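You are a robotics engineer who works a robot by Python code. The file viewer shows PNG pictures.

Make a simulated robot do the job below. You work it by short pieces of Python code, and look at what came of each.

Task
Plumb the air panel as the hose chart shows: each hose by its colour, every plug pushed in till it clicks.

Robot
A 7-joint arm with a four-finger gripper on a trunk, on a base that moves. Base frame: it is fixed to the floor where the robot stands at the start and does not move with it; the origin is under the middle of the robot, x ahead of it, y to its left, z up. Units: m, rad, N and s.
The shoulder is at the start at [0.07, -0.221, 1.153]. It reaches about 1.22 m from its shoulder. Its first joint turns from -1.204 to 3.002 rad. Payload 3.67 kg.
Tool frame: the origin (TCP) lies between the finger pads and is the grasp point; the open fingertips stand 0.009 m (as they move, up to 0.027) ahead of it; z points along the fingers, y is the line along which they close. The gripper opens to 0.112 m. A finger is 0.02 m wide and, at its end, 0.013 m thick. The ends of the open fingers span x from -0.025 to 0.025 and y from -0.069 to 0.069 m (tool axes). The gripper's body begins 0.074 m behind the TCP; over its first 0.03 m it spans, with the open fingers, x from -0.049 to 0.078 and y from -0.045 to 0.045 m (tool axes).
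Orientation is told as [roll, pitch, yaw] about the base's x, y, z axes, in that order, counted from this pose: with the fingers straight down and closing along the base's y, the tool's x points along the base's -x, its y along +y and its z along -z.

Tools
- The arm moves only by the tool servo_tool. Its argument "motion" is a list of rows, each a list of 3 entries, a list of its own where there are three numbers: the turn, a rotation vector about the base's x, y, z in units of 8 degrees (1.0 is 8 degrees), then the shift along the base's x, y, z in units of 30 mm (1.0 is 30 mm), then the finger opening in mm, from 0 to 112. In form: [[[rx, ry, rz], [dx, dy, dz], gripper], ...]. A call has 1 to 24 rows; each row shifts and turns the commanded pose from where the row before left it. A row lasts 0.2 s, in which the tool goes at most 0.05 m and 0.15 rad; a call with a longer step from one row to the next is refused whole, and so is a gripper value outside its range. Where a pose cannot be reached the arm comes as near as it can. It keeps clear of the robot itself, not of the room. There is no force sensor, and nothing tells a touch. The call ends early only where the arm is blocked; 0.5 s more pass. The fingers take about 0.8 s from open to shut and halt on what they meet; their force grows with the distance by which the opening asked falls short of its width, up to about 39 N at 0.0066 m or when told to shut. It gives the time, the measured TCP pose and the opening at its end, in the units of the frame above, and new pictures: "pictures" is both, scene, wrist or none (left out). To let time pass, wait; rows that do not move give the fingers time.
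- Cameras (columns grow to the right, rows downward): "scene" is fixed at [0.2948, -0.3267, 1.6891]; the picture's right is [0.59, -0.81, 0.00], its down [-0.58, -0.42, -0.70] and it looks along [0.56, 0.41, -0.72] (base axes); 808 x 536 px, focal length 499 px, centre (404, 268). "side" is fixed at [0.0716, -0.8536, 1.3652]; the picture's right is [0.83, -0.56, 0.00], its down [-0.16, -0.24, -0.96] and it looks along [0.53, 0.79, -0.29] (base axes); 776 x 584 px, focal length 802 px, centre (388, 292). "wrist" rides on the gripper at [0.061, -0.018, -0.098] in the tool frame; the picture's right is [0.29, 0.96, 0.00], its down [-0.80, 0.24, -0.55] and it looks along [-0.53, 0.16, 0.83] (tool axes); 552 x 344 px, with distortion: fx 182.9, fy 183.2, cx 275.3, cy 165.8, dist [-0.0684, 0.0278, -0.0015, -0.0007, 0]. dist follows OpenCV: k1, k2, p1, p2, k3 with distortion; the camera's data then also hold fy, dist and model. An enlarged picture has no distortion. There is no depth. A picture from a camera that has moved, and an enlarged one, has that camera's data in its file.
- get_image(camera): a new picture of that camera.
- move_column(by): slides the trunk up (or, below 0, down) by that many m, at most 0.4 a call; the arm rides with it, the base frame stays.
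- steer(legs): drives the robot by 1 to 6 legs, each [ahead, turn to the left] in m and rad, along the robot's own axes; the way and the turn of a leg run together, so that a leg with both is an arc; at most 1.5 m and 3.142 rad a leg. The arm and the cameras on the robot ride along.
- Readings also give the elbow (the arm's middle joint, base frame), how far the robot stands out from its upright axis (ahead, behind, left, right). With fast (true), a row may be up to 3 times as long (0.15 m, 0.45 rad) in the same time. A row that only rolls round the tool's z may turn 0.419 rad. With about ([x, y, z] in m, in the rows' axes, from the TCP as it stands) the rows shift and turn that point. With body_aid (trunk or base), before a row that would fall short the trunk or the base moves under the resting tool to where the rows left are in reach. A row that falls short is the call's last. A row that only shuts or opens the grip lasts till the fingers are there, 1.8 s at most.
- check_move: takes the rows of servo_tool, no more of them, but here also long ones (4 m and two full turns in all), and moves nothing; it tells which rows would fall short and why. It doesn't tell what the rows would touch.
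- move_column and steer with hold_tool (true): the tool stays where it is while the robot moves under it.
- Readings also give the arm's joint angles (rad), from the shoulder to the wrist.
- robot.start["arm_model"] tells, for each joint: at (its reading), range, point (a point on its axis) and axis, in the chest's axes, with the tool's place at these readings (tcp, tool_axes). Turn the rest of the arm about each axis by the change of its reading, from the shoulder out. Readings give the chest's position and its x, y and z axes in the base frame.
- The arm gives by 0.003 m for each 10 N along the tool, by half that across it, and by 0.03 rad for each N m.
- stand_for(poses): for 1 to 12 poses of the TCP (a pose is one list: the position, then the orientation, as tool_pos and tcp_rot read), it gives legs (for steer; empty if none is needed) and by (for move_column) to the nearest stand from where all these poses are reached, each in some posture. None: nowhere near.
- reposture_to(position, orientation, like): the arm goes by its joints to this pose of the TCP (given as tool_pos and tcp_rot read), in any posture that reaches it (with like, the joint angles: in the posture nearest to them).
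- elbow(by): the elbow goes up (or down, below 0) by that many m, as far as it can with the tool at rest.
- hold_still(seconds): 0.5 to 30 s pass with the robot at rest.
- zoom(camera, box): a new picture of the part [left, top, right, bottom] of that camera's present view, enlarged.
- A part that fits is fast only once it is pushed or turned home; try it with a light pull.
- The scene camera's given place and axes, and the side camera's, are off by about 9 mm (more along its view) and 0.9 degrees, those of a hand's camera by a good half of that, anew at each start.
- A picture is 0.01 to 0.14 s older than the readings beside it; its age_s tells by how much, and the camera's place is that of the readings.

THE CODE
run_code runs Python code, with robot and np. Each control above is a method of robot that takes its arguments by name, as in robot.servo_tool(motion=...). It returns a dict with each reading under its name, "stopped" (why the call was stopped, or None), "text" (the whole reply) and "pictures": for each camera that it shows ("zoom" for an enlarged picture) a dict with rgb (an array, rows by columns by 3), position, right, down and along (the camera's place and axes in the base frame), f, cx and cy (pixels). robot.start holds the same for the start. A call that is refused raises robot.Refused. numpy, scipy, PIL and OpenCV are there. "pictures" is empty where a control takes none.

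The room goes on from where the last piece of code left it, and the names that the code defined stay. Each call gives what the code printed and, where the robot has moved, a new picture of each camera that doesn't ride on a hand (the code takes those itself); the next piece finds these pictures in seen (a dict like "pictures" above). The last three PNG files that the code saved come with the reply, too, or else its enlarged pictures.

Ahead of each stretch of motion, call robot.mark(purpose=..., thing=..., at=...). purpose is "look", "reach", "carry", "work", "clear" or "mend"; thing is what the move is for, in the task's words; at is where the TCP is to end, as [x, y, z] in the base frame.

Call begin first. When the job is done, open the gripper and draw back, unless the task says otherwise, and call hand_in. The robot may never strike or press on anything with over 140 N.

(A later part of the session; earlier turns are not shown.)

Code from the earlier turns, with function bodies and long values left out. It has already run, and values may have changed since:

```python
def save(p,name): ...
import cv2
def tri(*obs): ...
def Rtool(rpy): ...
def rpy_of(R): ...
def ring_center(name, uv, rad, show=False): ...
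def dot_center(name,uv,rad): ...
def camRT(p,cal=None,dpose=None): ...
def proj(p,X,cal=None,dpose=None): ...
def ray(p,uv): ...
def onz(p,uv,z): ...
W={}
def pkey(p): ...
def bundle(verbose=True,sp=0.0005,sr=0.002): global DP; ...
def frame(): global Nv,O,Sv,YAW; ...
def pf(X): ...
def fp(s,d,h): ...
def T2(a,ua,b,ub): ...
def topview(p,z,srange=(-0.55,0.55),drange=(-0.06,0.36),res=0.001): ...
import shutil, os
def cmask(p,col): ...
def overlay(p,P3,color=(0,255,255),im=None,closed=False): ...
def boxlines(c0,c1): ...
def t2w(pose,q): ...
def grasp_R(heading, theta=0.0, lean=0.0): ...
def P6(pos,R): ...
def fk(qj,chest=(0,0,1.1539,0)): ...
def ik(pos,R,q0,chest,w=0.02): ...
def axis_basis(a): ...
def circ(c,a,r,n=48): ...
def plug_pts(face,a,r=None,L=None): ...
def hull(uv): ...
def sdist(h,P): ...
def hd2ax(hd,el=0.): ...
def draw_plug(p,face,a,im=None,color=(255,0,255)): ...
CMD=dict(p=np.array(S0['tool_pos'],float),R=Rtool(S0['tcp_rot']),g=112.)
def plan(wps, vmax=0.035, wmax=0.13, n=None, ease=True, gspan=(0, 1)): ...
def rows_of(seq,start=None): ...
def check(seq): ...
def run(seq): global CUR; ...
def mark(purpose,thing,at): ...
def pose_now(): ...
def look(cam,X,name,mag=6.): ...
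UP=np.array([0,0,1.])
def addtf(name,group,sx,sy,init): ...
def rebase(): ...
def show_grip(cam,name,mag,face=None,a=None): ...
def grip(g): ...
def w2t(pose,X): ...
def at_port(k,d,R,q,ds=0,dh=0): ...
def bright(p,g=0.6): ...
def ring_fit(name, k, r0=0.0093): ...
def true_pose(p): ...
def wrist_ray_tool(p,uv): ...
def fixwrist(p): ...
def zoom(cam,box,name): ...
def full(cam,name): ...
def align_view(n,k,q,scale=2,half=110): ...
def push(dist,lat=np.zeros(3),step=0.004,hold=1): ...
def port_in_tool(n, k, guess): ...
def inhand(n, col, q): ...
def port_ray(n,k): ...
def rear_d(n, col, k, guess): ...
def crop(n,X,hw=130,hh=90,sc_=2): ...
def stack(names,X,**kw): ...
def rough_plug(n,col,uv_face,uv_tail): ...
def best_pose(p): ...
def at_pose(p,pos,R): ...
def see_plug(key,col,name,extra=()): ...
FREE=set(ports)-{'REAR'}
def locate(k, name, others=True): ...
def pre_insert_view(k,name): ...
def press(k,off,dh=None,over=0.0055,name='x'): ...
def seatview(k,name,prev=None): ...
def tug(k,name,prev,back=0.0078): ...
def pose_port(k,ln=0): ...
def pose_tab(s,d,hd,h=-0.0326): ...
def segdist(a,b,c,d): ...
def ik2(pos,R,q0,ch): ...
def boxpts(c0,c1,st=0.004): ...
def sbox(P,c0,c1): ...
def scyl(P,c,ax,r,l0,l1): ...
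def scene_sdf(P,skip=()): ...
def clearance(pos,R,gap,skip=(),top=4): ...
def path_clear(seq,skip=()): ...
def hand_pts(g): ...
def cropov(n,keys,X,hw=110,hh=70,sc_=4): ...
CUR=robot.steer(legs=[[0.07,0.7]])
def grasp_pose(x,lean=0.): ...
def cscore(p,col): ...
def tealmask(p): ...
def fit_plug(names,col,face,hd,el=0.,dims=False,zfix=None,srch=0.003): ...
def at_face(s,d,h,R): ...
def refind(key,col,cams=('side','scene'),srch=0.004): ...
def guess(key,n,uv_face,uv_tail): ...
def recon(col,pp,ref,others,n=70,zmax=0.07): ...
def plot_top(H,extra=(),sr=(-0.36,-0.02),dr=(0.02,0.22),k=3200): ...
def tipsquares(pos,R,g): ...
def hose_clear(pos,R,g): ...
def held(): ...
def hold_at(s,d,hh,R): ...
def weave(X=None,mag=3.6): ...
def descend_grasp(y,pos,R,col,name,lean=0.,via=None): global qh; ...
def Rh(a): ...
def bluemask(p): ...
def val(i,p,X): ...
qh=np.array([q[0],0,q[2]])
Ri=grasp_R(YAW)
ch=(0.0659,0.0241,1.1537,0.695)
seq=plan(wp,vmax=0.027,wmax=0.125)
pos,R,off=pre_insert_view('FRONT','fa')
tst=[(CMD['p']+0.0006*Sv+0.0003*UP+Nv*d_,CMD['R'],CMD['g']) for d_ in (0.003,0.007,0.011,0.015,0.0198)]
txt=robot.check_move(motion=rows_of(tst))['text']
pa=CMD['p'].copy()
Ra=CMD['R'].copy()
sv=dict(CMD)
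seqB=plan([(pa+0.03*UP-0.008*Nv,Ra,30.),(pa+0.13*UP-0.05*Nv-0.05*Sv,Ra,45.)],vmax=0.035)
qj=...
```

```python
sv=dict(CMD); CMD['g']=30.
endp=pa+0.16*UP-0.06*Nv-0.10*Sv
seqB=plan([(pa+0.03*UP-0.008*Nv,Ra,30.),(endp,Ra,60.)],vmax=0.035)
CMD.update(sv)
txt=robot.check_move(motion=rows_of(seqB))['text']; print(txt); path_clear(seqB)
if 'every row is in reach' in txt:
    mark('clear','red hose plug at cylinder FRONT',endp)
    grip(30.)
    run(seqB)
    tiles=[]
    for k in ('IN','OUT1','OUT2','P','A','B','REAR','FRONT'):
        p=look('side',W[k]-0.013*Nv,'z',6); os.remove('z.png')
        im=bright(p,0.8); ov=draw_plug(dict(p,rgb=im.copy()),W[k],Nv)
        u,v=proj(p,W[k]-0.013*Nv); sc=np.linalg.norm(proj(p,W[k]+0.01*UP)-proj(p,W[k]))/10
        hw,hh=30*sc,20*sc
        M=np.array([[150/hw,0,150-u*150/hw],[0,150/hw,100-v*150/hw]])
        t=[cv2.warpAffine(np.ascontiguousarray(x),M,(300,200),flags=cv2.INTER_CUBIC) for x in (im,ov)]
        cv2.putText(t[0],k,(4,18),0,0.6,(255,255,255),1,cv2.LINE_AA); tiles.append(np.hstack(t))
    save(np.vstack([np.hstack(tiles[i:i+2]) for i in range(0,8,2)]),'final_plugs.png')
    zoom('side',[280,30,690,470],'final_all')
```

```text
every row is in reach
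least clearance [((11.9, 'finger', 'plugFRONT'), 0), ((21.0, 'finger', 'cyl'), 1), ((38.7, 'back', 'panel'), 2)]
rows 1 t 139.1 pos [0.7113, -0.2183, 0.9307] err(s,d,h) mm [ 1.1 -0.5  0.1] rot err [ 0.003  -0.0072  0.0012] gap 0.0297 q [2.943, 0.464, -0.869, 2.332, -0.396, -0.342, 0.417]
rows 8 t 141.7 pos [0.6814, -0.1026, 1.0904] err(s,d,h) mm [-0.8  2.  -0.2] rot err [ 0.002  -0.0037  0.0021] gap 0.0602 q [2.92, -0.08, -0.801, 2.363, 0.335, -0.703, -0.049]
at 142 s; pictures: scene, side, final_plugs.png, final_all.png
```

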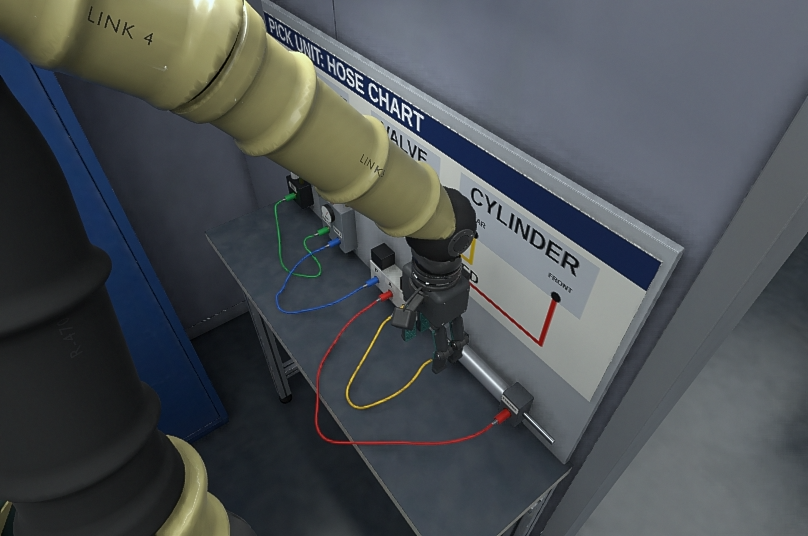

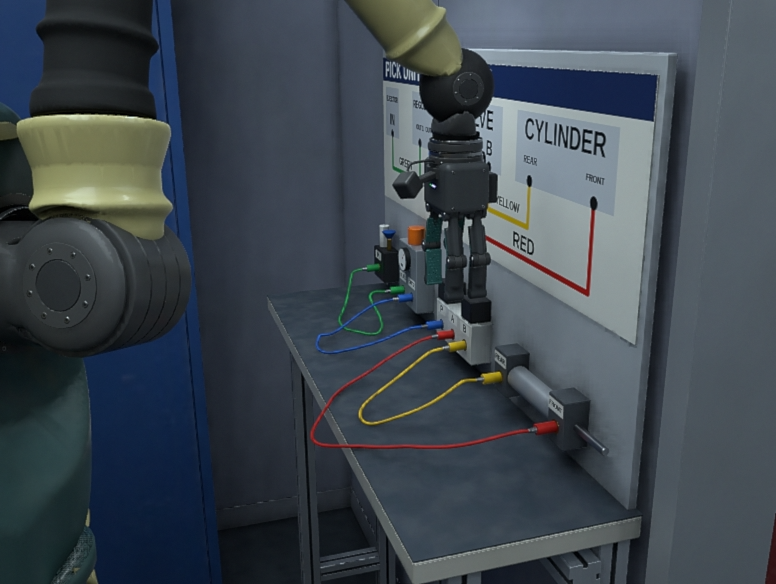

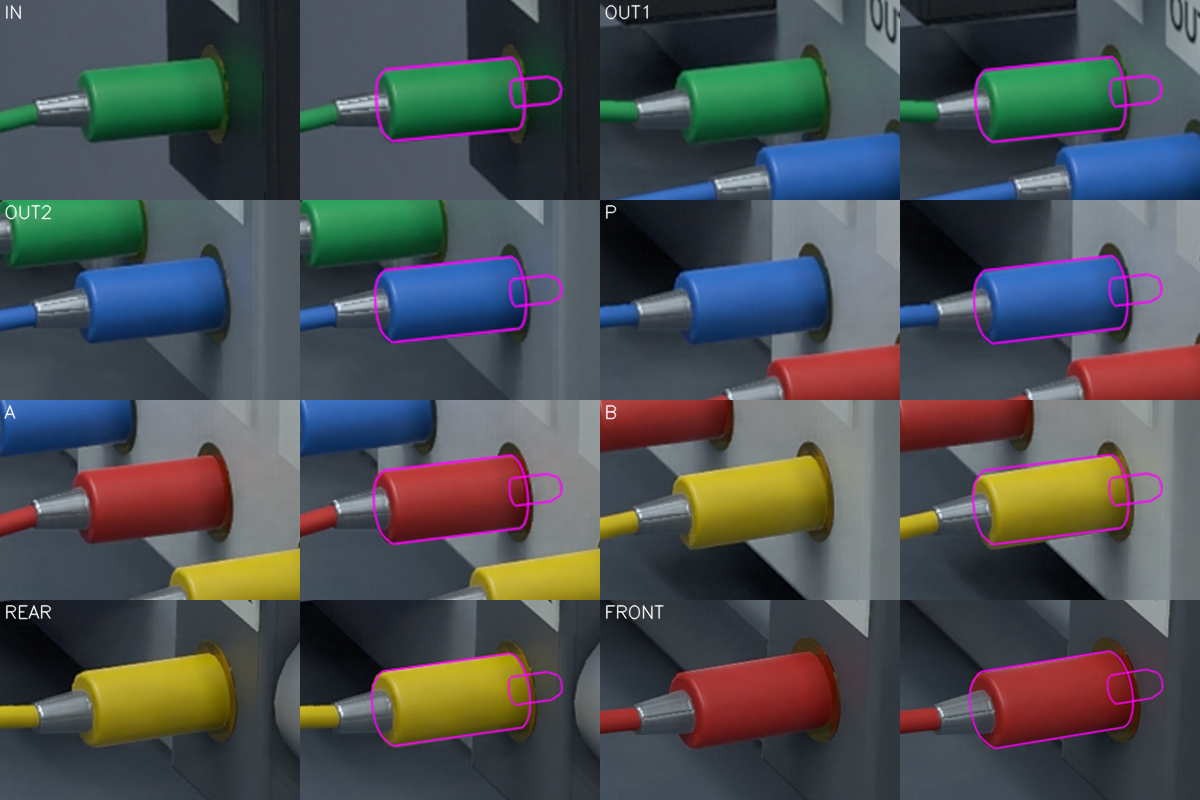

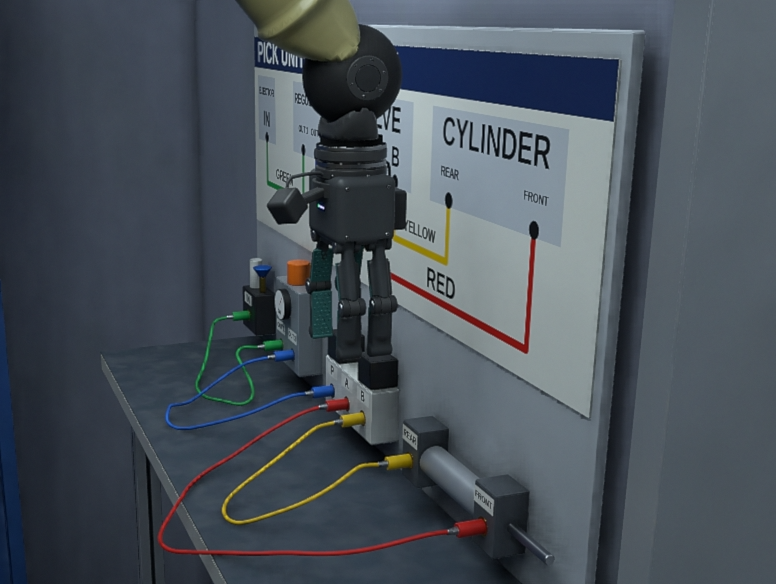

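Request:
hand_in()

```text
Handed in.
```

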